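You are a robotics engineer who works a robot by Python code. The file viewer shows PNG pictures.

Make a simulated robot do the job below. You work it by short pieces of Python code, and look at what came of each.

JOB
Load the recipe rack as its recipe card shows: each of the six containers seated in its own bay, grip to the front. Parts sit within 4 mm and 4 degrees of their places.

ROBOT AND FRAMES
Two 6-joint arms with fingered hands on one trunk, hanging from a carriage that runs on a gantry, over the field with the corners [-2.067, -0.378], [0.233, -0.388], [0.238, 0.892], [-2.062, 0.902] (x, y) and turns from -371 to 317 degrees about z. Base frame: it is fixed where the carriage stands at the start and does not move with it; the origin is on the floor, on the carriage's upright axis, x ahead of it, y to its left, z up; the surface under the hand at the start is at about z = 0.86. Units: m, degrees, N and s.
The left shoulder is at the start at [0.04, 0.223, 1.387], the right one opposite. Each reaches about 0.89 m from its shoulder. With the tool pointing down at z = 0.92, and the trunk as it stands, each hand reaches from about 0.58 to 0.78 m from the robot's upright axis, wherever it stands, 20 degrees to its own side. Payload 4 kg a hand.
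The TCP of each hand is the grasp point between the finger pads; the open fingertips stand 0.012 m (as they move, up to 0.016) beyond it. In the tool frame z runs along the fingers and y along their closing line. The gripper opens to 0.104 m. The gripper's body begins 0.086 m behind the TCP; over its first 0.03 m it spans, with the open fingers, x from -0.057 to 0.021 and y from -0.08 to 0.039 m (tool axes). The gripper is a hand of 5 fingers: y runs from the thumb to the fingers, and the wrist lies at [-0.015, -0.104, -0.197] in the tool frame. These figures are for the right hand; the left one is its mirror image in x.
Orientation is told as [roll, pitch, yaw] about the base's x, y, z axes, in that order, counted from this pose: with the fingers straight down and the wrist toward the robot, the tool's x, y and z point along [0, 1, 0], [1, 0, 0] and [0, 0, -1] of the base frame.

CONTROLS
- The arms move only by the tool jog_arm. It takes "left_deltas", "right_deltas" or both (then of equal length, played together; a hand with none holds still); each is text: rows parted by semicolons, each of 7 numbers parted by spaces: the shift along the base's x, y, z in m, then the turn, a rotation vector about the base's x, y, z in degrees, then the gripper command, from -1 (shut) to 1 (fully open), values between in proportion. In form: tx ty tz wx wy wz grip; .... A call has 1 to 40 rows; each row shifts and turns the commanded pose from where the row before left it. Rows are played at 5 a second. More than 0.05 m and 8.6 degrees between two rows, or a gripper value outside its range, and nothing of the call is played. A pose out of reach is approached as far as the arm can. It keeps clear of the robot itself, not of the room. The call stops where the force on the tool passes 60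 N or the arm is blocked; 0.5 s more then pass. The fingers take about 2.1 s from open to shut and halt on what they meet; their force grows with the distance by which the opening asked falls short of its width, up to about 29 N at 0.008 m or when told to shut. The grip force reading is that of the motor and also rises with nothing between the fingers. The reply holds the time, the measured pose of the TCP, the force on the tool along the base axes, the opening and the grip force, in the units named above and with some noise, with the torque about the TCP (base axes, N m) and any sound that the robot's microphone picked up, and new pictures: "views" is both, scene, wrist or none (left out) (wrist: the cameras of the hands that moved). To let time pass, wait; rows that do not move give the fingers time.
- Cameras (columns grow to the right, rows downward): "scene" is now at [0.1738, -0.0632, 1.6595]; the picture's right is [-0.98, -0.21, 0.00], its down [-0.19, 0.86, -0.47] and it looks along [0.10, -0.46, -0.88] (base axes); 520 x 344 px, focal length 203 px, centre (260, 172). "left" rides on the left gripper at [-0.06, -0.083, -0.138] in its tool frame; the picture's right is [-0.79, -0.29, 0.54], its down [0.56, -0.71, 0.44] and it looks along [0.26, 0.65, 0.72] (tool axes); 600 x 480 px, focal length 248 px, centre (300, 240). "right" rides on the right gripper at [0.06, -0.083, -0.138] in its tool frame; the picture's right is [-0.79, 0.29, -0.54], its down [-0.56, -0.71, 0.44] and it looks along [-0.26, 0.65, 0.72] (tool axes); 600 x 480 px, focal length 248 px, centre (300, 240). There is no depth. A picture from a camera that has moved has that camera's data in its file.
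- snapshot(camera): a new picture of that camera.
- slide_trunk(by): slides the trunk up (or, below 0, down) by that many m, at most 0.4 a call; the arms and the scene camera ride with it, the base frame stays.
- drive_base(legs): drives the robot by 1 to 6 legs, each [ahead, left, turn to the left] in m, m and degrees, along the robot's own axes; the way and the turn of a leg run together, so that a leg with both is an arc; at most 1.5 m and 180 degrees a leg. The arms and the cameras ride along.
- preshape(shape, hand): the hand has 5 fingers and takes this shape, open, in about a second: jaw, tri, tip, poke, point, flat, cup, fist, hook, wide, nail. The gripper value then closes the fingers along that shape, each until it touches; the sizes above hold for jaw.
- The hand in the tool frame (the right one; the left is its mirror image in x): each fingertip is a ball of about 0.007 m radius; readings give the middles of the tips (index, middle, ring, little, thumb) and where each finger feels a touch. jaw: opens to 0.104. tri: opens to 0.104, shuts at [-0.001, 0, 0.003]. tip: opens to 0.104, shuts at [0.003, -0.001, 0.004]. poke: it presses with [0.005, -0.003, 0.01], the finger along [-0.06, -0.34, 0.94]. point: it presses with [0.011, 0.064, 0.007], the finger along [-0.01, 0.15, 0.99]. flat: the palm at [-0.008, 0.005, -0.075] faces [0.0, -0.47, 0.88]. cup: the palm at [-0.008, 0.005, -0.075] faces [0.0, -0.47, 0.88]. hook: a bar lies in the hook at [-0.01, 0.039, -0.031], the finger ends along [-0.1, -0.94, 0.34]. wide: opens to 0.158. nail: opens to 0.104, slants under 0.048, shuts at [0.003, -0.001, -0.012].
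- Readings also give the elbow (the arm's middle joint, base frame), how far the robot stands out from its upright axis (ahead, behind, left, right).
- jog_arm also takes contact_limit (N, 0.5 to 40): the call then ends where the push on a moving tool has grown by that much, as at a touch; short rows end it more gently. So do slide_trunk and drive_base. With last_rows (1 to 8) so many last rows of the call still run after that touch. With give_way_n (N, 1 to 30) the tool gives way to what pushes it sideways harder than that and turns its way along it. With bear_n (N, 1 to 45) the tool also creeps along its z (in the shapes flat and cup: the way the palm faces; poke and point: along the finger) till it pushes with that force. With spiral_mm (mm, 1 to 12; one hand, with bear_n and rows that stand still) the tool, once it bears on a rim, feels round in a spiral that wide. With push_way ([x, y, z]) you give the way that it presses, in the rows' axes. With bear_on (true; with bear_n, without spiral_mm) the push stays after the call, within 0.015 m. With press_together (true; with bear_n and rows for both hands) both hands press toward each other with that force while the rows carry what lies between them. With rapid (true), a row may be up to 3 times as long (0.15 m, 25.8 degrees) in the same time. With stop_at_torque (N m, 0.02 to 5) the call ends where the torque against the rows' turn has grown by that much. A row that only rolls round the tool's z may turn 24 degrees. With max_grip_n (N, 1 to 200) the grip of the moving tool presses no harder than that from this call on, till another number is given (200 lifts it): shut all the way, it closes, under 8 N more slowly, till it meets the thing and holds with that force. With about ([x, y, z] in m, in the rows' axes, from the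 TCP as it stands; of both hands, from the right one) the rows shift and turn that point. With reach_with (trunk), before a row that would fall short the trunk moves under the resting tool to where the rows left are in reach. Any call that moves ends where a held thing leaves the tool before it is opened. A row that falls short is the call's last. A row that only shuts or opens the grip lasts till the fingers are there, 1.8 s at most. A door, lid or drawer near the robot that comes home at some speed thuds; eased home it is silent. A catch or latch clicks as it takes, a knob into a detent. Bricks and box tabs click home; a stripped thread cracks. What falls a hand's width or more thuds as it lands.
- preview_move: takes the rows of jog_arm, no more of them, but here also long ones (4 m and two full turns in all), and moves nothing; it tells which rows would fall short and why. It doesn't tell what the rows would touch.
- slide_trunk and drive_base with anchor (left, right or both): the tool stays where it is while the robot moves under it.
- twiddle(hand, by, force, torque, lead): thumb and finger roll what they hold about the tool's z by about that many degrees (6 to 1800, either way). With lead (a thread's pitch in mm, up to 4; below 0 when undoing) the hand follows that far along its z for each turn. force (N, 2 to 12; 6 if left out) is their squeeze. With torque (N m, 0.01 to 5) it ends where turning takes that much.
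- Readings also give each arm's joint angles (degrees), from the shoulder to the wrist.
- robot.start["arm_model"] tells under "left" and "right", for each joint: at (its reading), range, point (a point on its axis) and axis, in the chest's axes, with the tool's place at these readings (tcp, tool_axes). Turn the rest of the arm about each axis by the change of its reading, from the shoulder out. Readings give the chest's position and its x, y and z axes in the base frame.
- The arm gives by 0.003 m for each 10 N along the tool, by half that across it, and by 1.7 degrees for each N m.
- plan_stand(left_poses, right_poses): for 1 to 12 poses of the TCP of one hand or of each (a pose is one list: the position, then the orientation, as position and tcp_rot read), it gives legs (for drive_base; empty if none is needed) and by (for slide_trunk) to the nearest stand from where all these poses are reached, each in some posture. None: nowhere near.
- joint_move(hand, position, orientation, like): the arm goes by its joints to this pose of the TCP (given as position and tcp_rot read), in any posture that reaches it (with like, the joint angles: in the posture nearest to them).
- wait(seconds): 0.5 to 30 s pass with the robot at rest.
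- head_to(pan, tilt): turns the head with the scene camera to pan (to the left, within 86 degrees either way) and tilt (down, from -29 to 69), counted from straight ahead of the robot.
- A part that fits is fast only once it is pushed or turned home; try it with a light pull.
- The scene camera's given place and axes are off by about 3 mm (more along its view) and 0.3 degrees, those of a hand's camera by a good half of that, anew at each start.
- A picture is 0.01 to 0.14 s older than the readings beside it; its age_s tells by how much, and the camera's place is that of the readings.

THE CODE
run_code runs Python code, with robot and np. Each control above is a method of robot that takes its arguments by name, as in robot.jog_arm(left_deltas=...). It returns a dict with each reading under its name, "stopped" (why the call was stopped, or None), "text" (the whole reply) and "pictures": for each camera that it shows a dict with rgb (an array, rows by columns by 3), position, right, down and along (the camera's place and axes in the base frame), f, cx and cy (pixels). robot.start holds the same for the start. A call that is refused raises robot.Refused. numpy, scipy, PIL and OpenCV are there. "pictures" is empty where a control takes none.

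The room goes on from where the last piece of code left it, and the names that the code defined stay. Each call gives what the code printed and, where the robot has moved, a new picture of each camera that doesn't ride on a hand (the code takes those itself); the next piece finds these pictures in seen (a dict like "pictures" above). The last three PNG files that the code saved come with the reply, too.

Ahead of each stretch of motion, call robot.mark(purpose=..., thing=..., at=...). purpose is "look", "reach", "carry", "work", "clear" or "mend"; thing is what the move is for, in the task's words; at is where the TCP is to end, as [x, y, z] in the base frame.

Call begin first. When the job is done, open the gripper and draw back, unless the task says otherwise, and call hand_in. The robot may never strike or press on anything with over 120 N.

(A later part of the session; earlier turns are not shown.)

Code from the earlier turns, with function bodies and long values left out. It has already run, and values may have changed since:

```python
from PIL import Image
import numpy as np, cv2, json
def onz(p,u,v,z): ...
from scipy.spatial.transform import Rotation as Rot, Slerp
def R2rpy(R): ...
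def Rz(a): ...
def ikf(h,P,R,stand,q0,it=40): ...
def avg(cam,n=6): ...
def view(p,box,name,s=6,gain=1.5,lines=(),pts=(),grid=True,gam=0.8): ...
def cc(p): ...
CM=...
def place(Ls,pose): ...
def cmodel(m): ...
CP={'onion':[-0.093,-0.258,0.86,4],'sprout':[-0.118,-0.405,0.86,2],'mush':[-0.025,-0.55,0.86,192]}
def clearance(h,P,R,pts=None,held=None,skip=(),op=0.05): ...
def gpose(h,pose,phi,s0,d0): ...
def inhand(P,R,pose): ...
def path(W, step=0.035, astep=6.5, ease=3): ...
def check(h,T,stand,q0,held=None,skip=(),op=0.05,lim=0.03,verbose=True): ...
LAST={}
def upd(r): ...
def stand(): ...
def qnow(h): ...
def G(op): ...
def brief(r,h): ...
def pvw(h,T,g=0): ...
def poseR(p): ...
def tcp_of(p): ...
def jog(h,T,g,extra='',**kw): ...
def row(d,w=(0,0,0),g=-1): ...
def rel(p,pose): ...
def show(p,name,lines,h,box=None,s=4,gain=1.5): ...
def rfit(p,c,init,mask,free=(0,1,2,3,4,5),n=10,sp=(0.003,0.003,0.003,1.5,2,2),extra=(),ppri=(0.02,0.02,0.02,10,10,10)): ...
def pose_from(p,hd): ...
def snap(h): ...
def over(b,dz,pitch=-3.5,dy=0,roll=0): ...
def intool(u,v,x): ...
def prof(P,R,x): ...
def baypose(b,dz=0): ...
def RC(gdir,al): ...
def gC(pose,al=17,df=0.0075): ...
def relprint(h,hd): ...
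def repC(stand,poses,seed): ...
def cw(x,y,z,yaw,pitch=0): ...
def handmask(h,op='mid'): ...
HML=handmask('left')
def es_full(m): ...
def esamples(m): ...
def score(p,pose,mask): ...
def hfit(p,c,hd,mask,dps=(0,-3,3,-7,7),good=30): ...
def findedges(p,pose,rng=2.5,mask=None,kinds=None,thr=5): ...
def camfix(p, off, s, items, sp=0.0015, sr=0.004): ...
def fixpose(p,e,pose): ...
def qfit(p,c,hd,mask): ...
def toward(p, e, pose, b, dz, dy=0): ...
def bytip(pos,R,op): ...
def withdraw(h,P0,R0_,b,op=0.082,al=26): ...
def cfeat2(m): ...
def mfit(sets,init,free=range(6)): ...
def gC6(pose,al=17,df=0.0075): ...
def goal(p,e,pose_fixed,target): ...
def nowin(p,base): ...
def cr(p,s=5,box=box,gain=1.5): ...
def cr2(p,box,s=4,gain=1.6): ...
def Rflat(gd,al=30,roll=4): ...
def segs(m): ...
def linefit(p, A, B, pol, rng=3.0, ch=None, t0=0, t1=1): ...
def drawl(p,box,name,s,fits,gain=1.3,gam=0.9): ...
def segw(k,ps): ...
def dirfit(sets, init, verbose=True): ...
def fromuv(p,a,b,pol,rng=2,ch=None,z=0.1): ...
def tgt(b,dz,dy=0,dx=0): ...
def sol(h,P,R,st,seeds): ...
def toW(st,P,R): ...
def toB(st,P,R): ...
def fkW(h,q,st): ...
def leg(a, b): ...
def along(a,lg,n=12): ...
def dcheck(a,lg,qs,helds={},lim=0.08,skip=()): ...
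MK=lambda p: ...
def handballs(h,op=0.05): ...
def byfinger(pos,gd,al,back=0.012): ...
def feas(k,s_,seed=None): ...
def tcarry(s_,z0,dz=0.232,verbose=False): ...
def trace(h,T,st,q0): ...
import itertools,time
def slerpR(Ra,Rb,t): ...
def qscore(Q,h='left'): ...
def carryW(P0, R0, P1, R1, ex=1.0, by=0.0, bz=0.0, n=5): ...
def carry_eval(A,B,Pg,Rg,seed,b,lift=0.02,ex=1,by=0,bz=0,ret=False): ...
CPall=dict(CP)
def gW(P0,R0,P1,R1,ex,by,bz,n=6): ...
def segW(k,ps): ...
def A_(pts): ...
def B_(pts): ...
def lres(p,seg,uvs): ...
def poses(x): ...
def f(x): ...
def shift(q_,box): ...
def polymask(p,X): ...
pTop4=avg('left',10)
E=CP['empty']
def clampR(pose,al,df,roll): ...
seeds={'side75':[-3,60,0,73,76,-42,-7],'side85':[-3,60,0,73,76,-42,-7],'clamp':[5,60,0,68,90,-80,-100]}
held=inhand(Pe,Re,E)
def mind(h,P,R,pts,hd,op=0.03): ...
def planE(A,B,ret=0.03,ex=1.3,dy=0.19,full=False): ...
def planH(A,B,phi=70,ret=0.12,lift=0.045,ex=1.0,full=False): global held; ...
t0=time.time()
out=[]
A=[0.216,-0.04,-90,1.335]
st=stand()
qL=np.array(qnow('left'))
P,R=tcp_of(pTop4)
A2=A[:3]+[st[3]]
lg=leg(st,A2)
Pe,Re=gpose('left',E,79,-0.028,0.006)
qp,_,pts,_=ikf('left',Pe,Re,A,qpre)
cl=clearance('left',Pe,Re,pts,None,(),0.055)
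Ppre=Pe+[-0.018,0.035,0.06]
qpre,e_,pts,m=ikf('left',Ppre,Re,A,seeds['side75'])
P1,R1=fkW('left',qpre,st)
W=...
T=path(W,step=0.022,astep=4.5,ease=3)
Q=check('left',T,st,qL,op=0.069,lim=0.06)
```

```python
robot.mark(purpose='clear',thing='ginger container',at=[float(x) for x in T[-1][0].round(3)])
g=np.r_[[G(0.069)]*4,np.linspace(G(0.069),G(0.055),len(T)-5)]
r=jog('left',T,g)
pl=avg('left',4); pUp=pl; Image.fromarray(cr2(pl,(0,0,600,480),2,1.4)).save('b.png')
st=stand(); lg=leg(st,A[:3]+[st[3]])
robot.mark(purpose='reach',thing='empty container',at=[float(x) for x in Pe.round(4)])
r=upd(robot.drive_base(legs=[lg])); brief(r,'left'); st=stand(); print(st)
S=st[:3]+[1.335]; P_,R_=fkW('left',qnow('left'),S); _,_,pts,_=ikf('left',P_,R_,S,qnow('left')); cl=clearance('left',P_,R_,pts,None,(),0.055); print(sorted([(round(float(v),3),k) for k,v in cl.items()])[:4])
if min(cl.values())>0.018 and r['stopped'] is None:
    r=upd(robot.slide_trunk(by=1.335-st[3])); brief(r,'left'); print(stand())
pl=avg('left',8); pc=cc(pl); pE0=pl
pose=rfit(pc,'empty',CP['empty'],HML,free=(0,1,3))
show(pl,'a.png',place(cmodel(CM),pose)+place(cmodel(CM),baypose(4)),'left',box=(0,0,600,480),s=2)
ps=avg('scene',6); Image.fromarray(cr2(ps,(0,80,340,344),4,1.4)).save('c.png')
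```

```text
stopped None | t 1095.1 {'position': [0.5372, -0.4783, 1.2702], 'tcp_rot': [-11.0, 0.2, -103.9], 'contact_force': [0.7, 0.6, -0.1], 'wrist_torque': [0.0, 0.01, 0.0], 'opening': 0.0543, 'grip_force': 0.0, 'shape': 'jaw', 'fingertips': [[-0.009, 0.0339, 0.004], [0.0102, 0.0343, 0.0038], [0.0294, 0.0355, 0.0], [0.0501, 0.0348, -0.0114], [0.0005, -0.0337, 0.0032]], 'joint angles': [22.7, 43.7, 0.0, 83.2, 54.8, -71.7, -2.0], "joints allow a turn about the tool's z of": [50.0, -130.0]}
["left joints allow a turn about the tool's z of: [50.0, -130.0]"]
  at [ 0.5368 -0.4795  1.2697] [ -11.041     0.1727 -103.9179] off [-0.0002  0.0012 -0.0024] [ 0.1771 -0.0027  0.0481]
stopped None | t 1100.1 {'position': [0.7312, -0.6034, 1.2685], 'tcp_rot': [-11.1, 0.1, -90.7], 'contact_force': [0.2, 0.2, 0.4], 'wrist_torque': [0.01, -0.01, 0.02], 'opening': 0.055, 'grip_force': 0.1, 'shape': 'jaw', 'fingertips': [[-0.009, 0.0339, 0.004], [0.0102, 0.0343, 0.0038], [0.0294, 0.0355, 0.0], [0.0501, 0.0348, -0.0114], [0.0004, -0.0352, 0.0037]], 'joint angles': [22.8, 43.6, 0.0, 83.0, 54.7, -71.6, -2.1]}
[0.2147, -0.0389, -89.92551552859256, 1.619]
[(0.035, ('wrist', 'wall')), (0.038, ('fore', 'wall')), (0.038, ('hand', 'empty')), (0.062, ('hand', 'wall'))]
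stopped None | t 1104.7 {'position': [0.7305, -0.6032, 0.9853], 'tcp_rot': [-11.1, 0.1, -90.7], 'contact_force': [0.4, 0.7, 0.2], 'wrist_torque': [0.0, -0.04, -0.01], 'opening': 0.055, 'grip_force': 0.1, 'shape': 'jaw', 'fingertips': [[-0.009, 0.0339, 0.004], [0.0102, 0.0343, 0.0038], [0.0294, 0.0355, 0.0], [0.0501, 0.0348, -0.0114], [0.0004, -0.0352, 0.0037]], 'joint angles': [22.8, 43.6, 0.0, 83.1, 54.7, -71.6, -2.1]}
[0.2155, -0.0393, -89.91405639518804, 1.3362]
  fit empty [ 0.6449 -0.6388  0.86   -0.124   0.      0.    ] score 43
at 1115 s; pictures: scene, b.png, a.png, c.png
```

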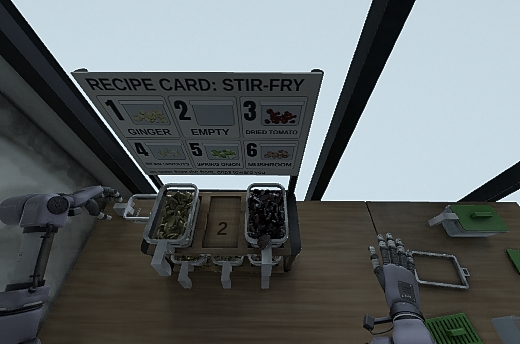

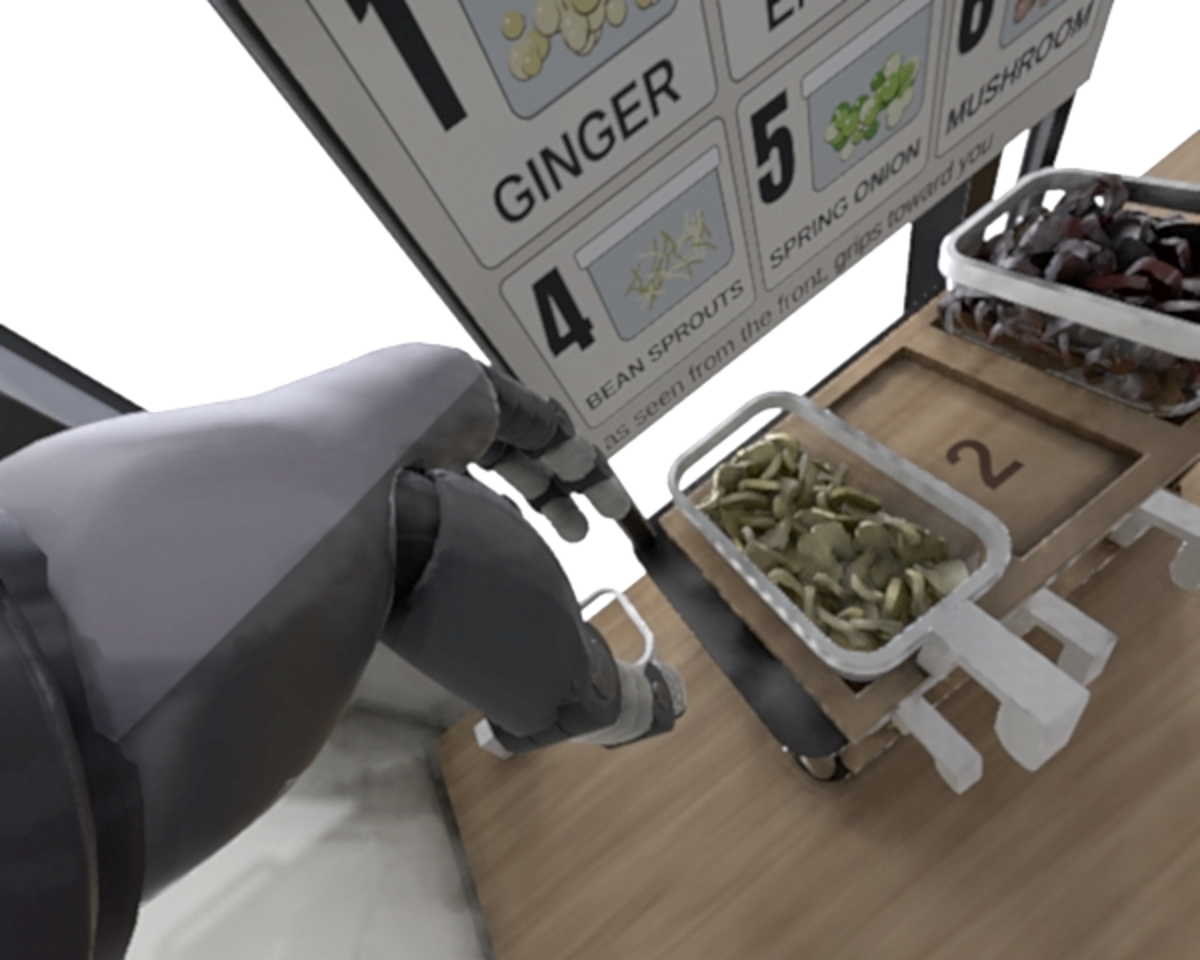

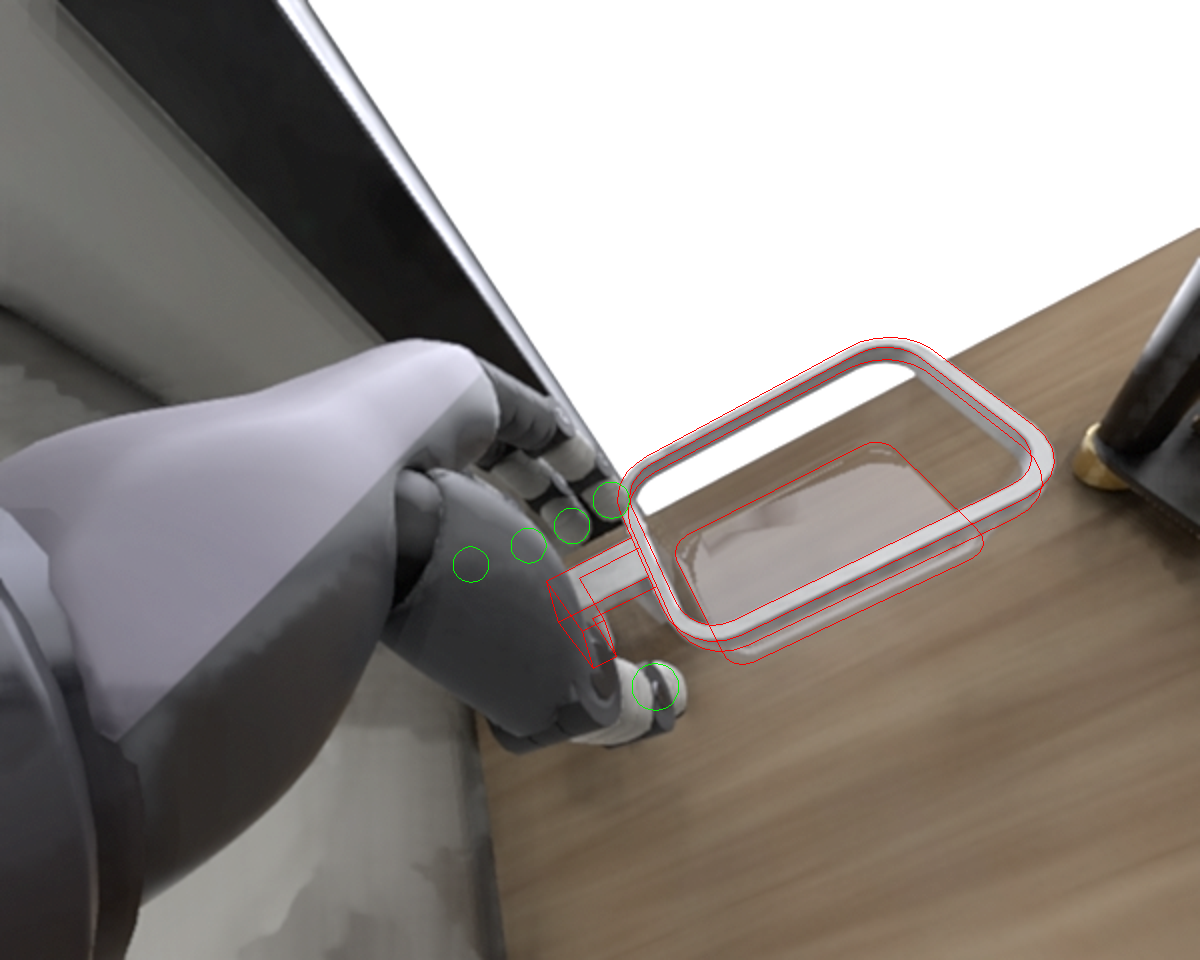

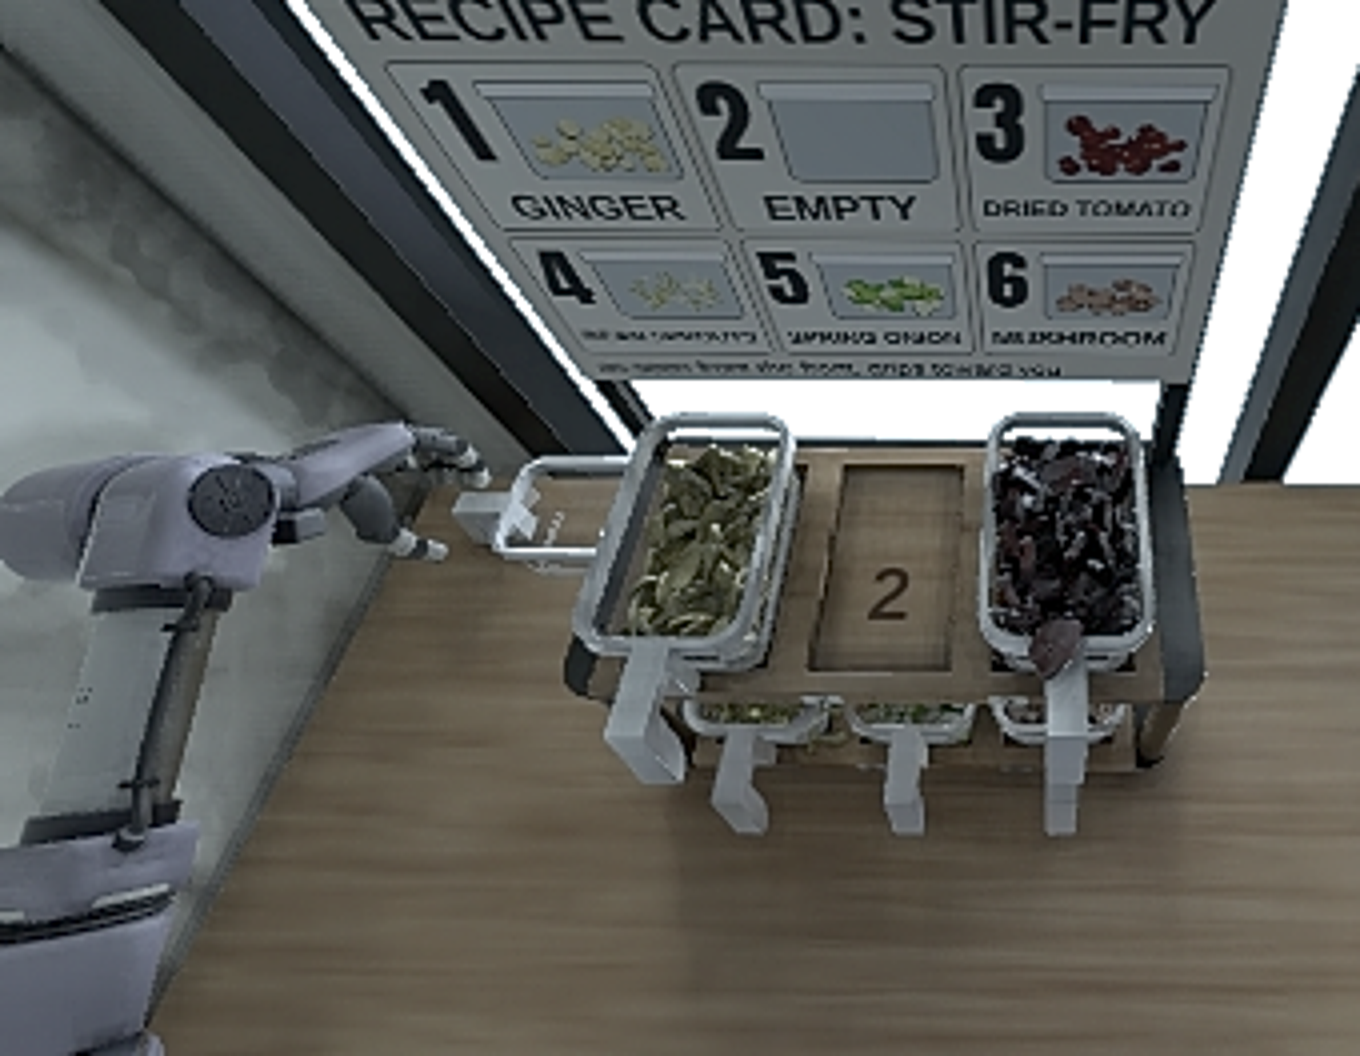

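```python
E=[pose[0],pose[1],0.86,pose[3]]; CP['empty']=list(E)
Pe,Re=gpose('left',E,79,-0.028,0.005); P,R=tcp_of(pl); print(Pe)
T=path([(P,R),(Pe+[0.0,0.006,0.034],Re),(Pe+[0.001,0,0.016],Re),(Pe,Re)],step=0.012,astep=3,ease=3)
Q=check('left',T,stand(),qnow('left'),op=0.055,lim=0.04)
print([round(float(clearance('left',p_,r_,None,None,(),0.055)[('hand','empty')]),3) for p_,r_ in T])
r=jog('left',T,G(0.052),contact_limit=5)
pl=avg('left',6); pc=cc(pl)
pose=rfit(pc,'empty',CP['empty'],HML,free=(0,1,3),n=6)
P,R=tcp_of(pl); tips=np.array(LAST['left_fingertips']); print(((tips@R.T+P-np.array(pose[:3]))@poseR(pose)-[CM['L']/2+CM['hl'],0,CM['H']]).round(4))
show(pl,'a.png',place(cmodel(CM),pose),'left',box=(220,60,600,400),s=3)
```

```text
[ 0.7449 -0.639   0.9293]
n 10 margin 43 err 0.0001 qmin [ 23.  36.   0.  62.  50. -72. -15.] qmax [ 33.  44.   0.  83.  55. -66.  -2.] maxstep 4.0 
    {('wrist', 'wall'): (0.02, 8), ('fore', 'wall'): (0.023, 8), ('hand', 'empty'): (0.002, 9)}
[0.039, 0.039, 0.037, 0.033, 0.028, 0.023, 0.017, 0.008, 0.003, 0.002, 0.002]
stopped None | t 1122.8 {'position': [0.7445, -0.6376, 0.9299], 'tcp_rot': [-11.1, 0.2, -90.1], 'contact_force': [-0.4, 0.9, 0.2], 'wrist_torque': [-0.01, -0.01, -0.01], 'opening': 0.0518, 'grip_force': 0.0, 'shape': 'jaw', 'fingertips': [[-0.0085, 0.0331, 0.0038], [0.0099, 0.0329, 0.0039], [0.0288, 0.0334, -0.0002], [0.05, 0.0342, -0.0119], [-0.0007, -0.0344, 0.0026]], 'joint angles': [32.4, 35.9, 0.0, 62.6, 50.1, -66.5, -14.9], "joints allow a turn about the tool's z of": [30.0, -100.0]}
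["left joints allow a turn about the tool's z of: [30.0, -100.0]"]
  at [ 0.7439 -0.6382  0.9302] [-11.0603   0.1028 -90.164 ] off [-0.001   0.0008  0.001 ] [ 0.1029  0.06   -0.04  ]
  fit empty [ 0.6625 -0.6475  0.86    1.1175  0.      0.    ] score 3
[[-0.0561 -0.0252 -0.0062]
 [-0.0381 -0.0254 -0.0098]
 [-0.0188 -0.0263 -0.0094]
 [ 0.0043 -0.0276 -0.002 ]
 [-0.0468  0.0421 -0.0064]]
at 1127 s; pictures: scene, a.png
```

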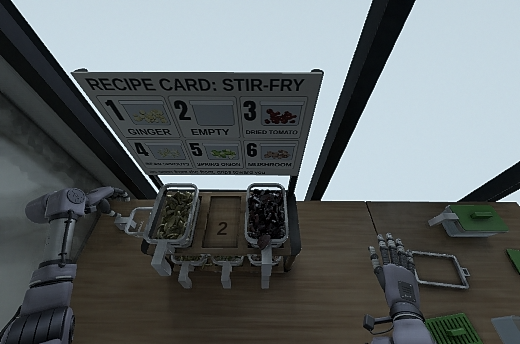

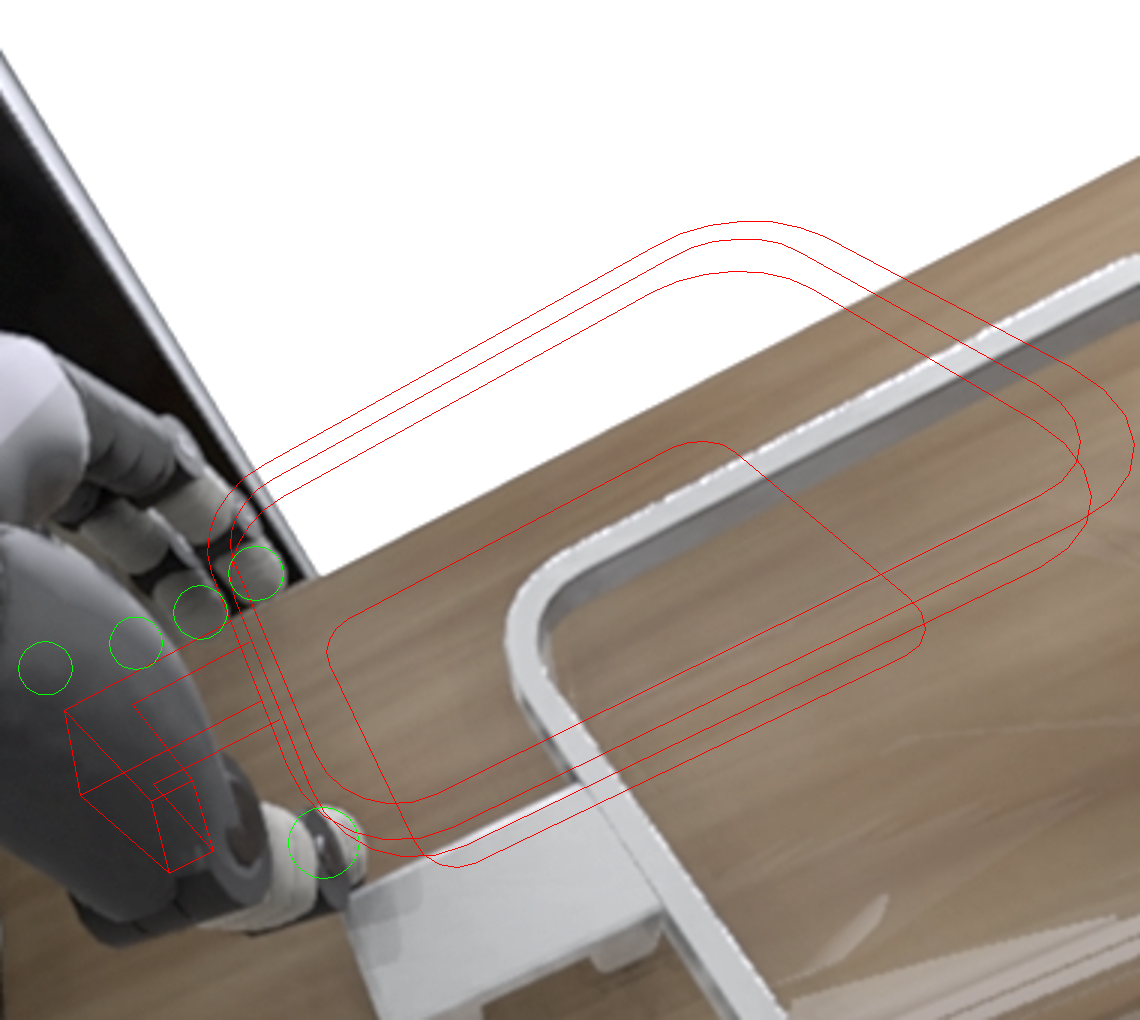

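```python
print(r['text'][-900:])
Image.fromarray(cr2(pl,(0,0,600,480),2,1.3)).save('a.png')
ps_=avg('scene',6)
Image.fromarray(np.concatenate([cr2(ps,(60,160,190,270),6,1.8),cr2(ps_,(60,160,190,270),6,1.8)],1)).save('b.png')
pl2=snap('left'); print(np.abs(pl2['rgb'].astype(float)-pl['rgb']).mean())
print(np.array([t[0] for t in T]))
```

```text
2.4, 35.9, 0.0, 62.6, 50.1, -66.5, -14.9]
left_elbow: [0.6376, -0.2562, 1.116]
right_position: [-0.1325, -0.4107, 0.967]
right_tcp_rot: [0.1, -27.1, -106.2]
right_contact_force: [1.2, -0.7, 0.3]
right_wrist_torque: [0.01, -0.01, 0.0]
right_opening: 0.096
right_grip_force: 0.0
right_shape: flat
right_fingertips: [[0.0149, 0.0962, -0.0236], [-0.0098, 0.1065, -0.0186], [-0.0344, 0.0973, -0.0241], [-0.0606, 0.0755, -0.0374], [0.0407, 0.0572, -0.0463]]
right_joint angles: [-33.3, 14.2, 0.0, 133.4, -23.1, -43.1, 39.2]
right_elbow: [-0.0917, 0.0789, 1.0403]
left joints allow a turn about the tool's z of: [30.0, -100.0]
trunk travel left (down, up): [-0.508, 0.292]
robot x, y, heading: [0.214, -0.0404, -89.8]
stands out: [0.666, 0.184, 0.631, 0.429]
chest position: [0.2155, -0.0393, 1.3362]
chest axes: [[0.0015, -1.0, -0.0001], [1.0, 0.0015, 0.0], [0.0, -0.0001, 1.0]]
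head pan, tilt: [0.0, 52.0]
1.5082754629629629
[[ 0.7309 -0.6038  0.9858]
 [ 0.7322 -0.6061  0.985 ]
 [ 0.7346 -0.6105  0.9832]
 [ 0.738  -0.617   0.9797]
 [ 0.7419 -0.6249  0.9735]
 [ 0.7445 -0.6317  0.9655]
 [ 0.7455 -0.6366  0.9559]
 [ 0.7459 -0.639   0.9455]
 [ 0.7456 -0.639   0.9373]
 [ 0.7452 -0.639   0.932 ]
 [ 0.7449 -0.639   0.9293]]
at 1135 s; pictures: a.png, b.png
```

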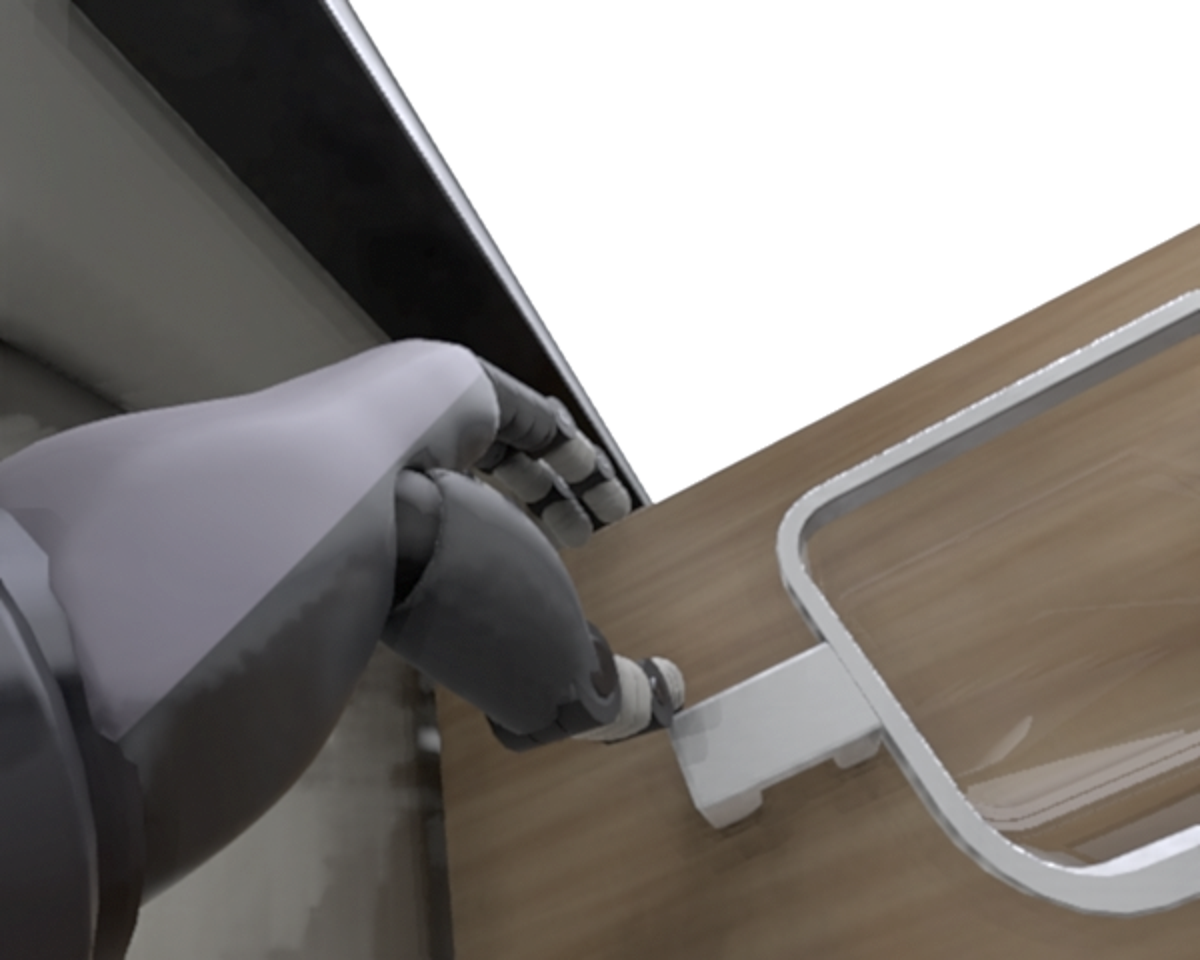

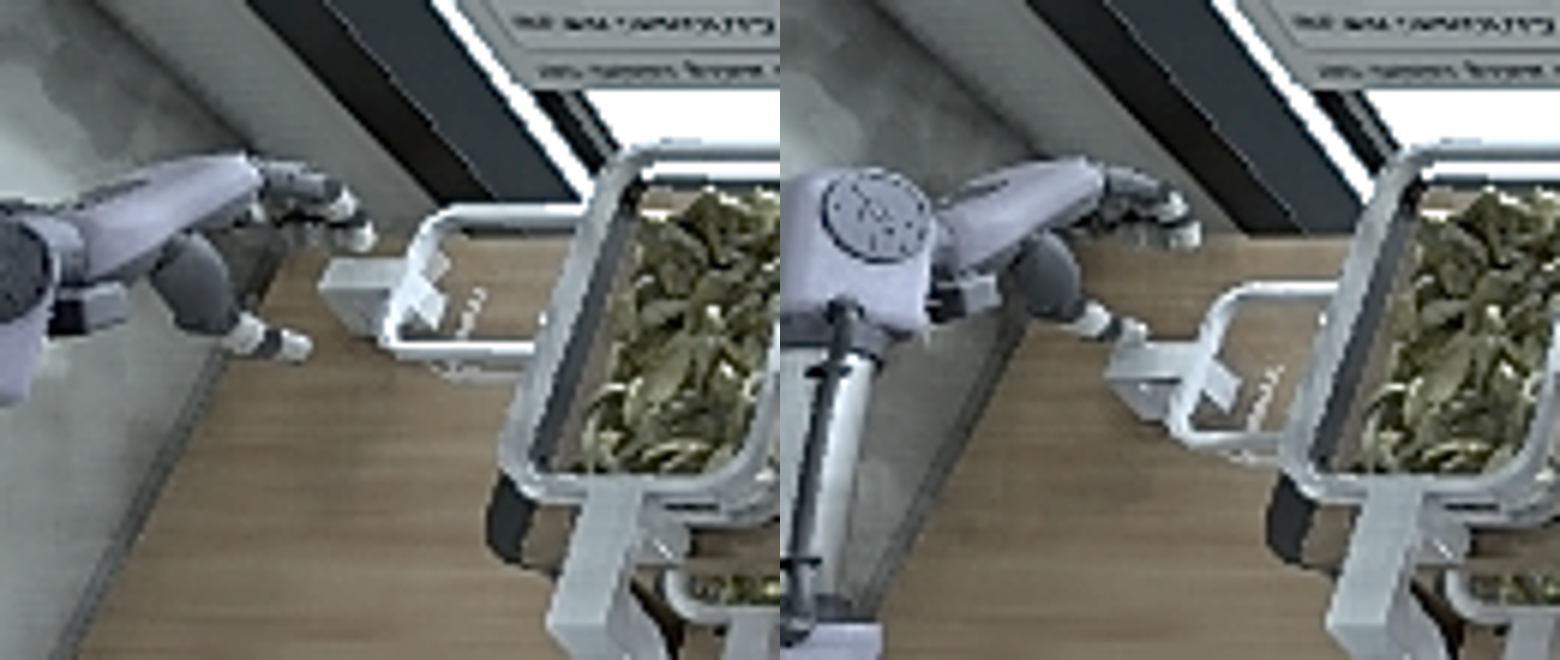

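```python
pc=cc(pl)
a_=onz(pc,672/2,718/2,0.9343); b_=onz(pc,700/2,812/2,0.9343); c_=onz(pc,825/2,643/2,0.9343); d_=onz(pc,882/2,728/2,0.9343); print(a_,b_,c_,d_)
m_=(c_+d_)/2; dv=(a_+b_)/2-m_; yw=np.degrees(np.arctan2(dv[1],dv[0])); cen=m_-Rz(yw)[:,0]*CM['L']/2; print(cen,yw)
pose=rfit(pc,'empty',[cen[0],cen[1],0.86,yw],HML,free=(0,1,3),n=8)
show(pl,'a.png',place(cmodel(CM),pose),'left',box=(220,100,600,480),s=3)
psc=cc(ps_); view(psc,(60,160,190,270),'b.png',8,1.8,place(cmodel(CM),pose))
P,R=tcp_of(pl); print(((tips@R.T+P-np.array(pose[:3]))@poseR(pose)-[CM['L']/2+CM['hl'],0,CM['H']]).round(4))
```

```text
[ 0.7409 -0.5913  0.9343] [ 0.7426 -0.5696  0.9343] [ 0.6956 -0.5924  0.9343] [ 0.695  -0.5706  0.9343]
[ 0.6141 -0.5833  0.9343] 1.2730537654885319
  fit empty [ 0.6141 -0.5839  0.86    1.5895  0.      0.    ] score 34
[[-0.0098 -0.0907 -0.0062]
 [ 0.0082 -0.091  -0.0098]
 [ 0.0276 -0.0921 -0.0094]
 [ 0.0506 -0.0936 -0.002 ]
 [ 0.0001 -0.0235 -0.0064]]
at 1135 s; pictures: a.png, b.png
```

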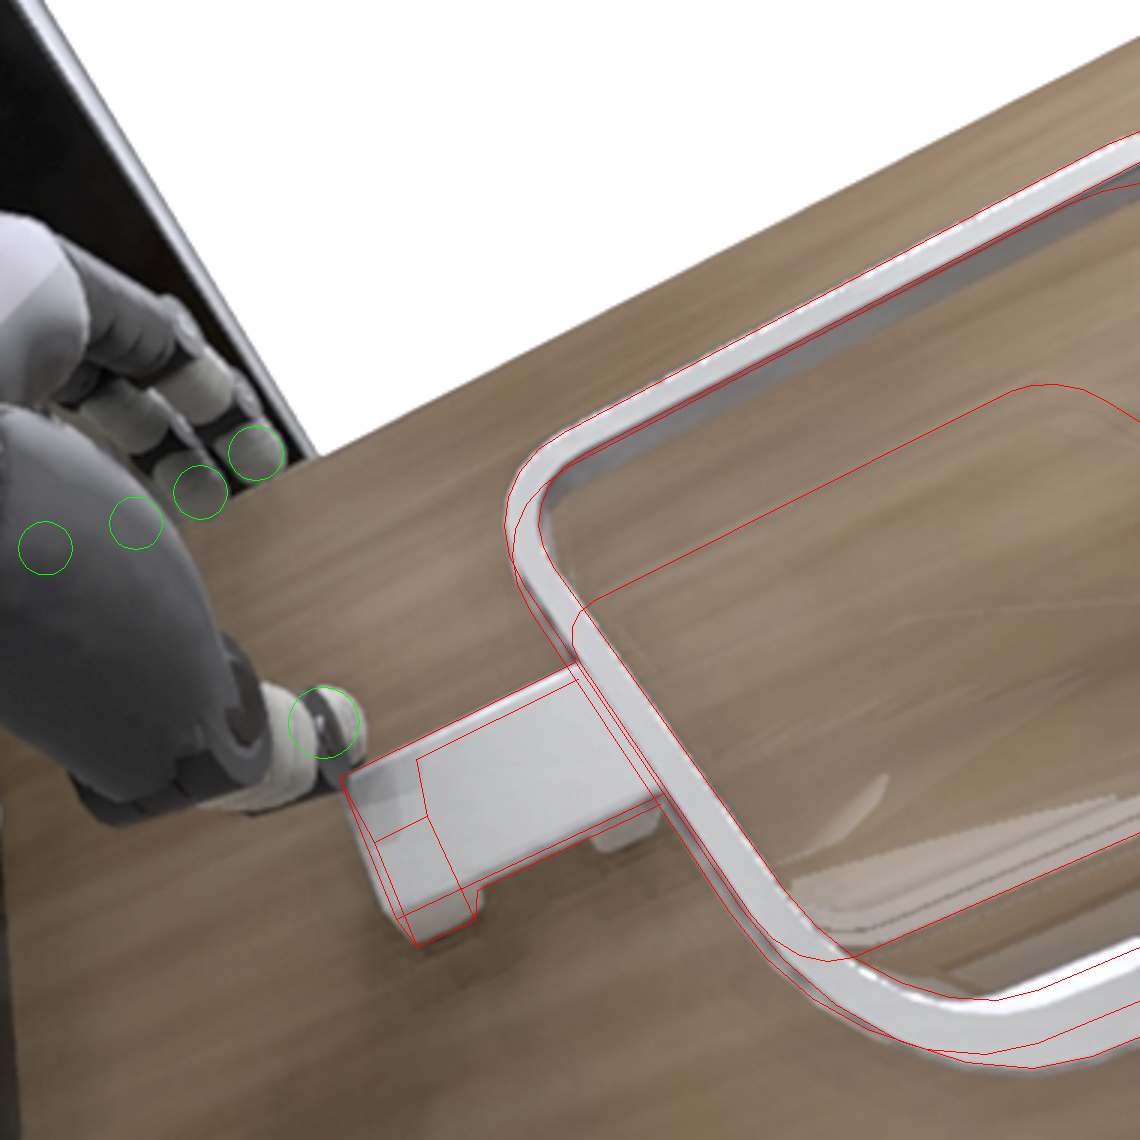

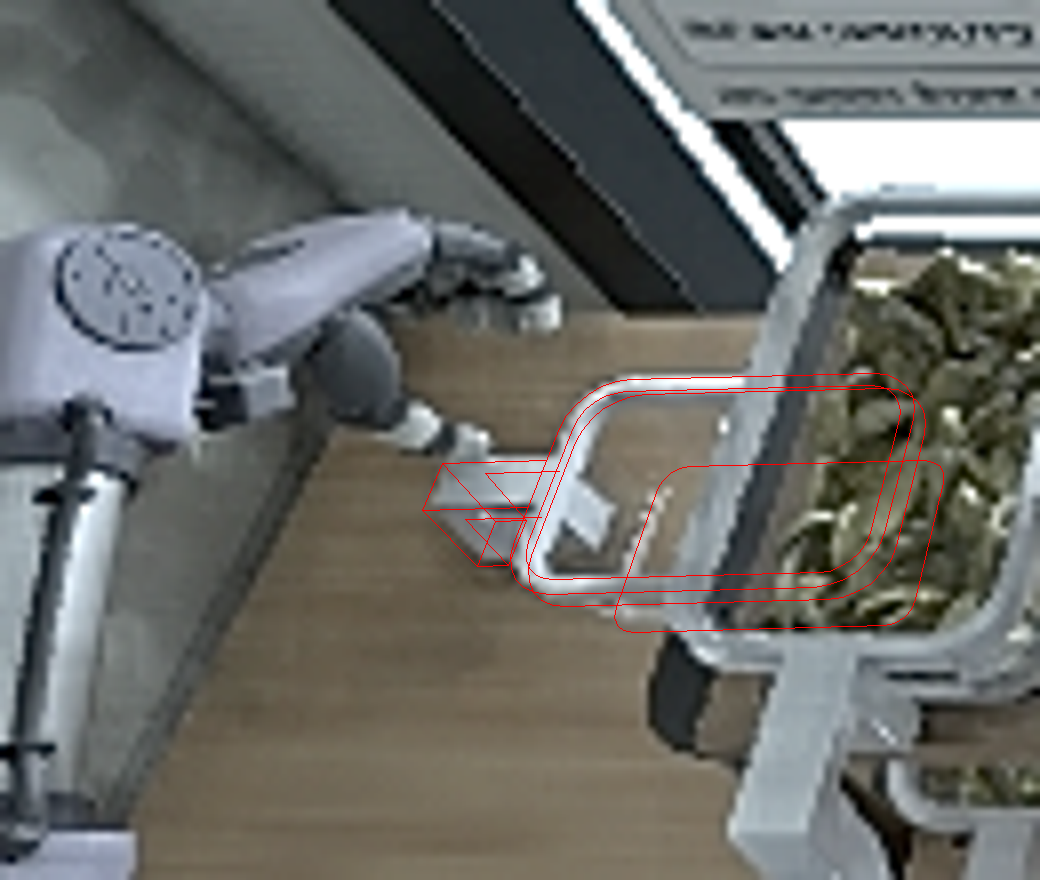

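```python
E=[pose[0],pose[1],0.86,pose[3]]; CP['empty']=list(E)
Pe,Re=gpose('left',E,74,-0.0275,0.005); P,R=tcp_of(pl); print(Pe)
W=[(P,R),(P+[0.001,-0.001,0.016],R),(P+[-0.004,0.008,0.034],slerpR(R,Re,0.2)),(Pe+[0.006,-0.012,0.036],slerpR(R,Re,0.85)),(Pe+[0.002,0,0.018],Re),(Pe,Re)]
T=path(W,step=0.012,astep=3,ease=2)
Q=check('left',T,stand(),qnow('left'),op=0.052,lim=0.04)
print([round(float(clearance('left',p_,r_,None,None,(),0.052)[('hand','empty')]),3) for p_,r_ in T])
robot.mark(purpose='mend',thing='empty container',at=[float(x) for x in Pe.round(4)])
r=jog('left',T,G(0.052),contact_limit=4)
pl=avg('left',6); pc=cc(pl)
pose=rfit(pc,'empty',CP['empty'],HML,free=(0,1,3),n=6)
P,R=tcp_of(pl); tips=np.array(LAST['left_fingertips']); print(((tips@R.T+P-np.array(pose[:3]))@poseR(pose)-[CM['L']/2+CM['hl'],0,CM['H']]).round(4))
show(pl,'a.png',place(cmodel(CM),pose),'left',box=(220,60,600,400),s=3)
```

```text
[ 0.7146 -0.5811  0.9293]
n 13 margin 45 err 0.0001 qmin [ 15.  36.   0.  63.  50. -70. -15.] qmax [ 33.  45.   0.  86.  60. -63.   2.] maxstep 4.0 
    {('wrist', 'wall'): (0.02, 2), ('fore', 'wall'): (0.023, 2), ('hand', 'empty'): (0.003, 13)}
[0.005, 0.006, 0.007, 0.013, 0.019, 0.021, 0.021, 0.021, 0.022, 0.021, 0.014, 0.006, 0.003, 0.003]
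stopped None | t 1141.3 {'position': [0.7147, -0.5831, 0.9274], 'tcp_rot': [-15.7, 0.0, -88.2], 'contact_force': [-0.6, 0.3, 0.4], 'wrist_torque': [-0.02, 0.03, 0.0], 'opening': 0.0518, 'grip_force': 0.1, 'shape': 'jaw', 'fingertips': [[-0.0085, 0.0331, 0.0038], [0.0099, 0.0329, 0.0039], [0.0288, 0.0334, -0.0002], [0.05, 0.0342, -0.0119], [-0.0007, -0.0344, 0.0026]], 'joint angles': [15.0, 43.0, 0.0, 83.1, 58.1, -63.4, -0.2], "joints allow a turn about the tool's z of": [50.0, -130.0]}
["left joints allow a turn about the tool's z of: [50.0, -130.0]"]
  at [ 0.7144 -0.5828  0.9276] [-15.7276   0.0059 -88.2302] off [-0.0002 -0.0017 -0.0017] [ 0.0139 -0.2721  0.1804]
  fit empty [ 0.614  -0.5827  0.86    1.4431  0.      0.    ] score 43
[[-0.0367 -0.0357 -0.008 ]
 [-0.019  -0.0354 -0.0131]
 [ 0.0003 -0.0358 -0.0143]
 [ 0.0239 -0.0364 -0.0088]
 [-0.0292  0.0319 -0.009 ]]
at 1146 s; pictures: scene, a.png
```

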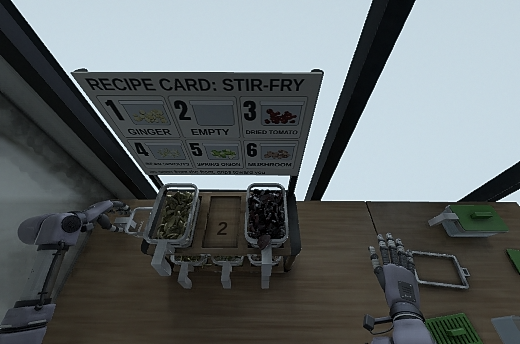

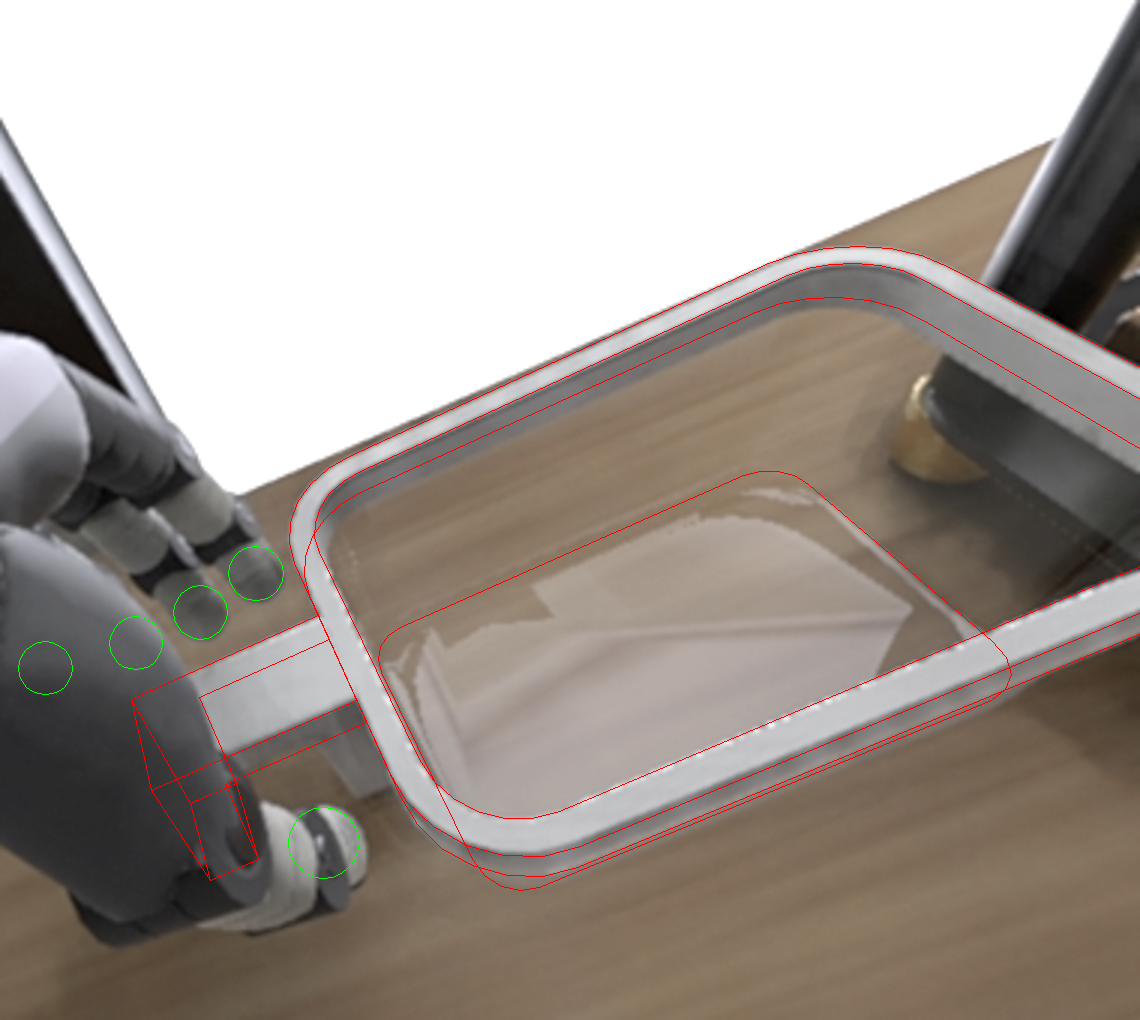

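```python
CP['empty']=[pose[0],pose[1],0.86,pose[3]]
robot.mark(purpose='reach',thing='empty container',at=[0.7146,-0.581,0.930])
r=upd(robot.jog_arm(left_deltas='; '.join([row([0,0.001,0.0013],(0,0,0),G(0.045)),row([0,0.001,0.0012],(0,0,0),G(0.036))]+[row([0,0,0],(0,0,0),-1)]*3),max_grip_n=26)); brief(r,'left')
pl=avg('left',5); pc=cc(pl)
pose=rfit(pc,'empty',CP['empty'],HML,n=6,sp=(0.002,0.002,0.001,1,1,1))
P,R=tcp_of(pl); tips=np.array(LAST['left_fingertips']); print(((tips@R.T+P-np.array(pose[:3]))@poseR(pose)-[CM['L']/2+CM['hl'],0,CM['H']]).round(4))
show(pl,'a.png',place(cmodel(CM),pose),'left',box=(220,60,600,400),s=3)
```

```text
stopped None | t 1148.5 {'position': [0.7157, -0.5804, 0.929], 'tcp_rot': [-15.7, -0.1, -88.2], 'contact_force': [0.0, 1.8, 0.3], 'mean force': [0.13, 0.03, 0.08], 'wrist_torque': [-0.01, 0.04, -0.02], 'opening': 0.0159, 'grip_force': 25.8, 'shape': 'jaw', 'fingertips': [[-0.0067, 0.0142, 0.0034], [0.0102, 0.0141, 0.0034], [0.0272, 0.014, 0.0006], [0.0444, 0.0104, -0.0121], [0.0005, -0.0173, 0.0017]], 'touch': [[-0.0068, 0.0093, 0.0033], [0.0099, 0.01, 0.0041], [0.0268, 0.0101, 0.0003], None, [0.0004, -0.0114, 0.002]], 'joint angles': [14.4, 43.5, 0.0, 83.9, 58.4, -63.3, 0.3], "joints allow a turn about the tool's z of": [50.0, -140.0]}
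["left joints allow a turn about the tool's z of: [50.0, -140.0]"]
  fit empty [ 0.6135 -0.5821  0.8606  2.7136  0.3838 -0.2202] score 51
[[-0.0352 -0.0172 -0.0047]
 [-0.0189 -0.0173 -0.0092]
 [-0.0017 -0.0175 -0.011 ]
 [ 0.0183 -0.0143 -0.0033]
 [-0.0272  0.0142 -0.0049]]
at 1152 s; pictures: scene, a.png
```

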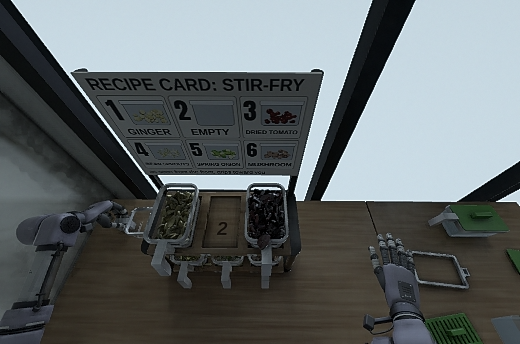

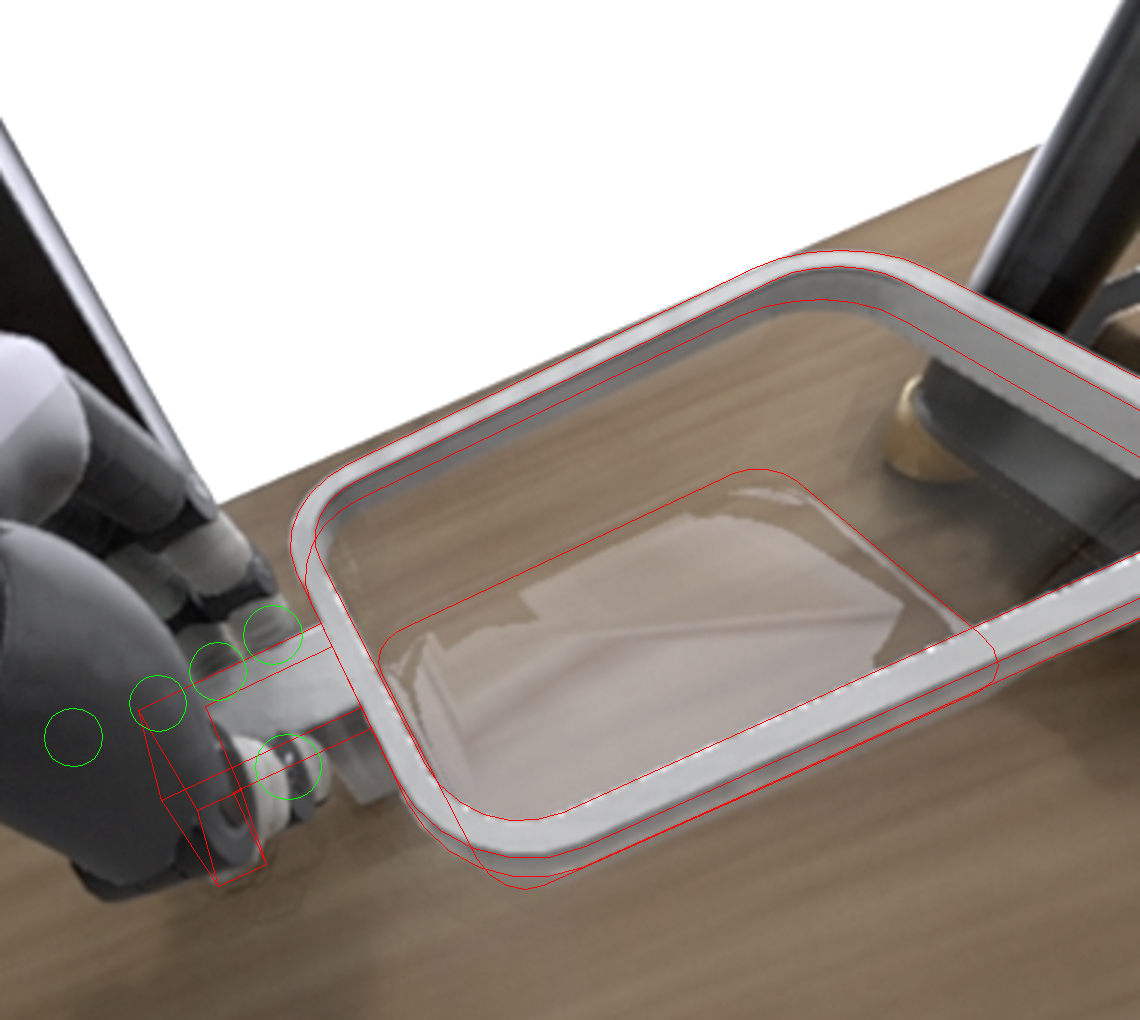

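```python
held=rel(pl,pose); CPall['empty']=list(pose); CP.pop('empty'); P,R=tcp_of(pl)
robot.mark(purpose='carry',thing='empty container',at=[0.315,-0.406,1.158])
T=path([(P,R),(P+[0.008,0.004,0.012],R),(P+[0.017,0.035,0.036],R),(P+[0.018,0.07,0.048],R)],step=0.012,astep=3,ease=3)
Q=check('left',T,stand(),qnow('left'),held,op=0.02,lim=0.04); print(qscore(Q))
r=jog('left',T,-1,extra='; '+row([0,0,0])+'; '+row([0,0,0]))
def efit6(pl,hd,n=5):
    CP['empty']=CPall['empty']; ps_=rfit(cc(pl),'empty',pose_from(pl,hd),HML,n=n,sp=(0.002,0.002,0.003,1,2,1)); CP.pop('empty')
    h2=rel(pl,ps_); print('   turned in hand by',Rot.from_matrix(hd[1].T@h2[1]).as_euler('ZYX',degrees=True).round(1),'shift mm',((h2[0]-hd[0])*1e3).round(1)); return ps_
pl=avg('left',4); pose=efit6(pl,held,8); pE1=pl
show(pl,'a.png',place(cmodel(CM),pose),'left',box=(220,0,600,400),s=3)
```

```text
n 11 margin 43 err 0.0001 qmin [-10.  44.   0.  84.  58. -63.   0.] qmax [ 14.  71.   0. 101.  76. -44.  14.] maxstep 4.0 
    {('cont', 'table'): (-0.0, 0), ('wrist', 'wall'): (0.021, 11), ('cont', 'lowboard'): (0.014, 0), ('cont', 'postLb'): (0.01, 0), ('fore', 'wall'): (0.024, 11)}
14.362997513408317
stopped None | t 1155.1 {'position': [0.7308, -0.5097, 0.9787], 'tcp_rot': [-15.9, 0.1, -88.1], 'contact_force': [0.0, 0.5, -0.8], 'mean force': [0.04, 0.31, -1.07], 'wrist_torque': [-0.01, -0.08, -0.04], 'opening': 0.015, 'grip_force': 26.4, 'shape': 'jaw', 'fingertips': [[-0.0067, 0.0142, 0.0034], [0.0102, 0.0141, 0.0034], [0.0274, 0.0127, -0.0001], [0.0444, 0.0104, -0.0121], [0.0, -0.0177, 0.0033]], 'touch': [[-0.0071, 0.0101, 0.0034], [0.0104, 0.0085, 0.0037], [0.0264, 0.008, 0.0002], None, [-0.0001, -0.0121, 0.003]], 'joint angles': [-10.9, 71.3, 0.0, 101.1, 76.7, -43.5, 14.3], "joints allow a turn about the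 tool's z of": [80.0, -90.0]}
["left joints allow a turn about the tool's z of: [80.0, -90.0]"]
  at [ 0.7321 -0.5098  0.9787] [-15.8846   0.0857 -88.2102] off [-0.0004  0.0003 -0.0003] [0.088  0.12   0.0281]
  fit empty [ 0.6365 -0.5141  0.9016  5.2837 -3.9999  0.7939] score 59
   turned in hand by [ 2.5 -4.5  0.9] shift mm [7.1 2.4 5.2]
at 1158 s; pictures: scene, a.png
```

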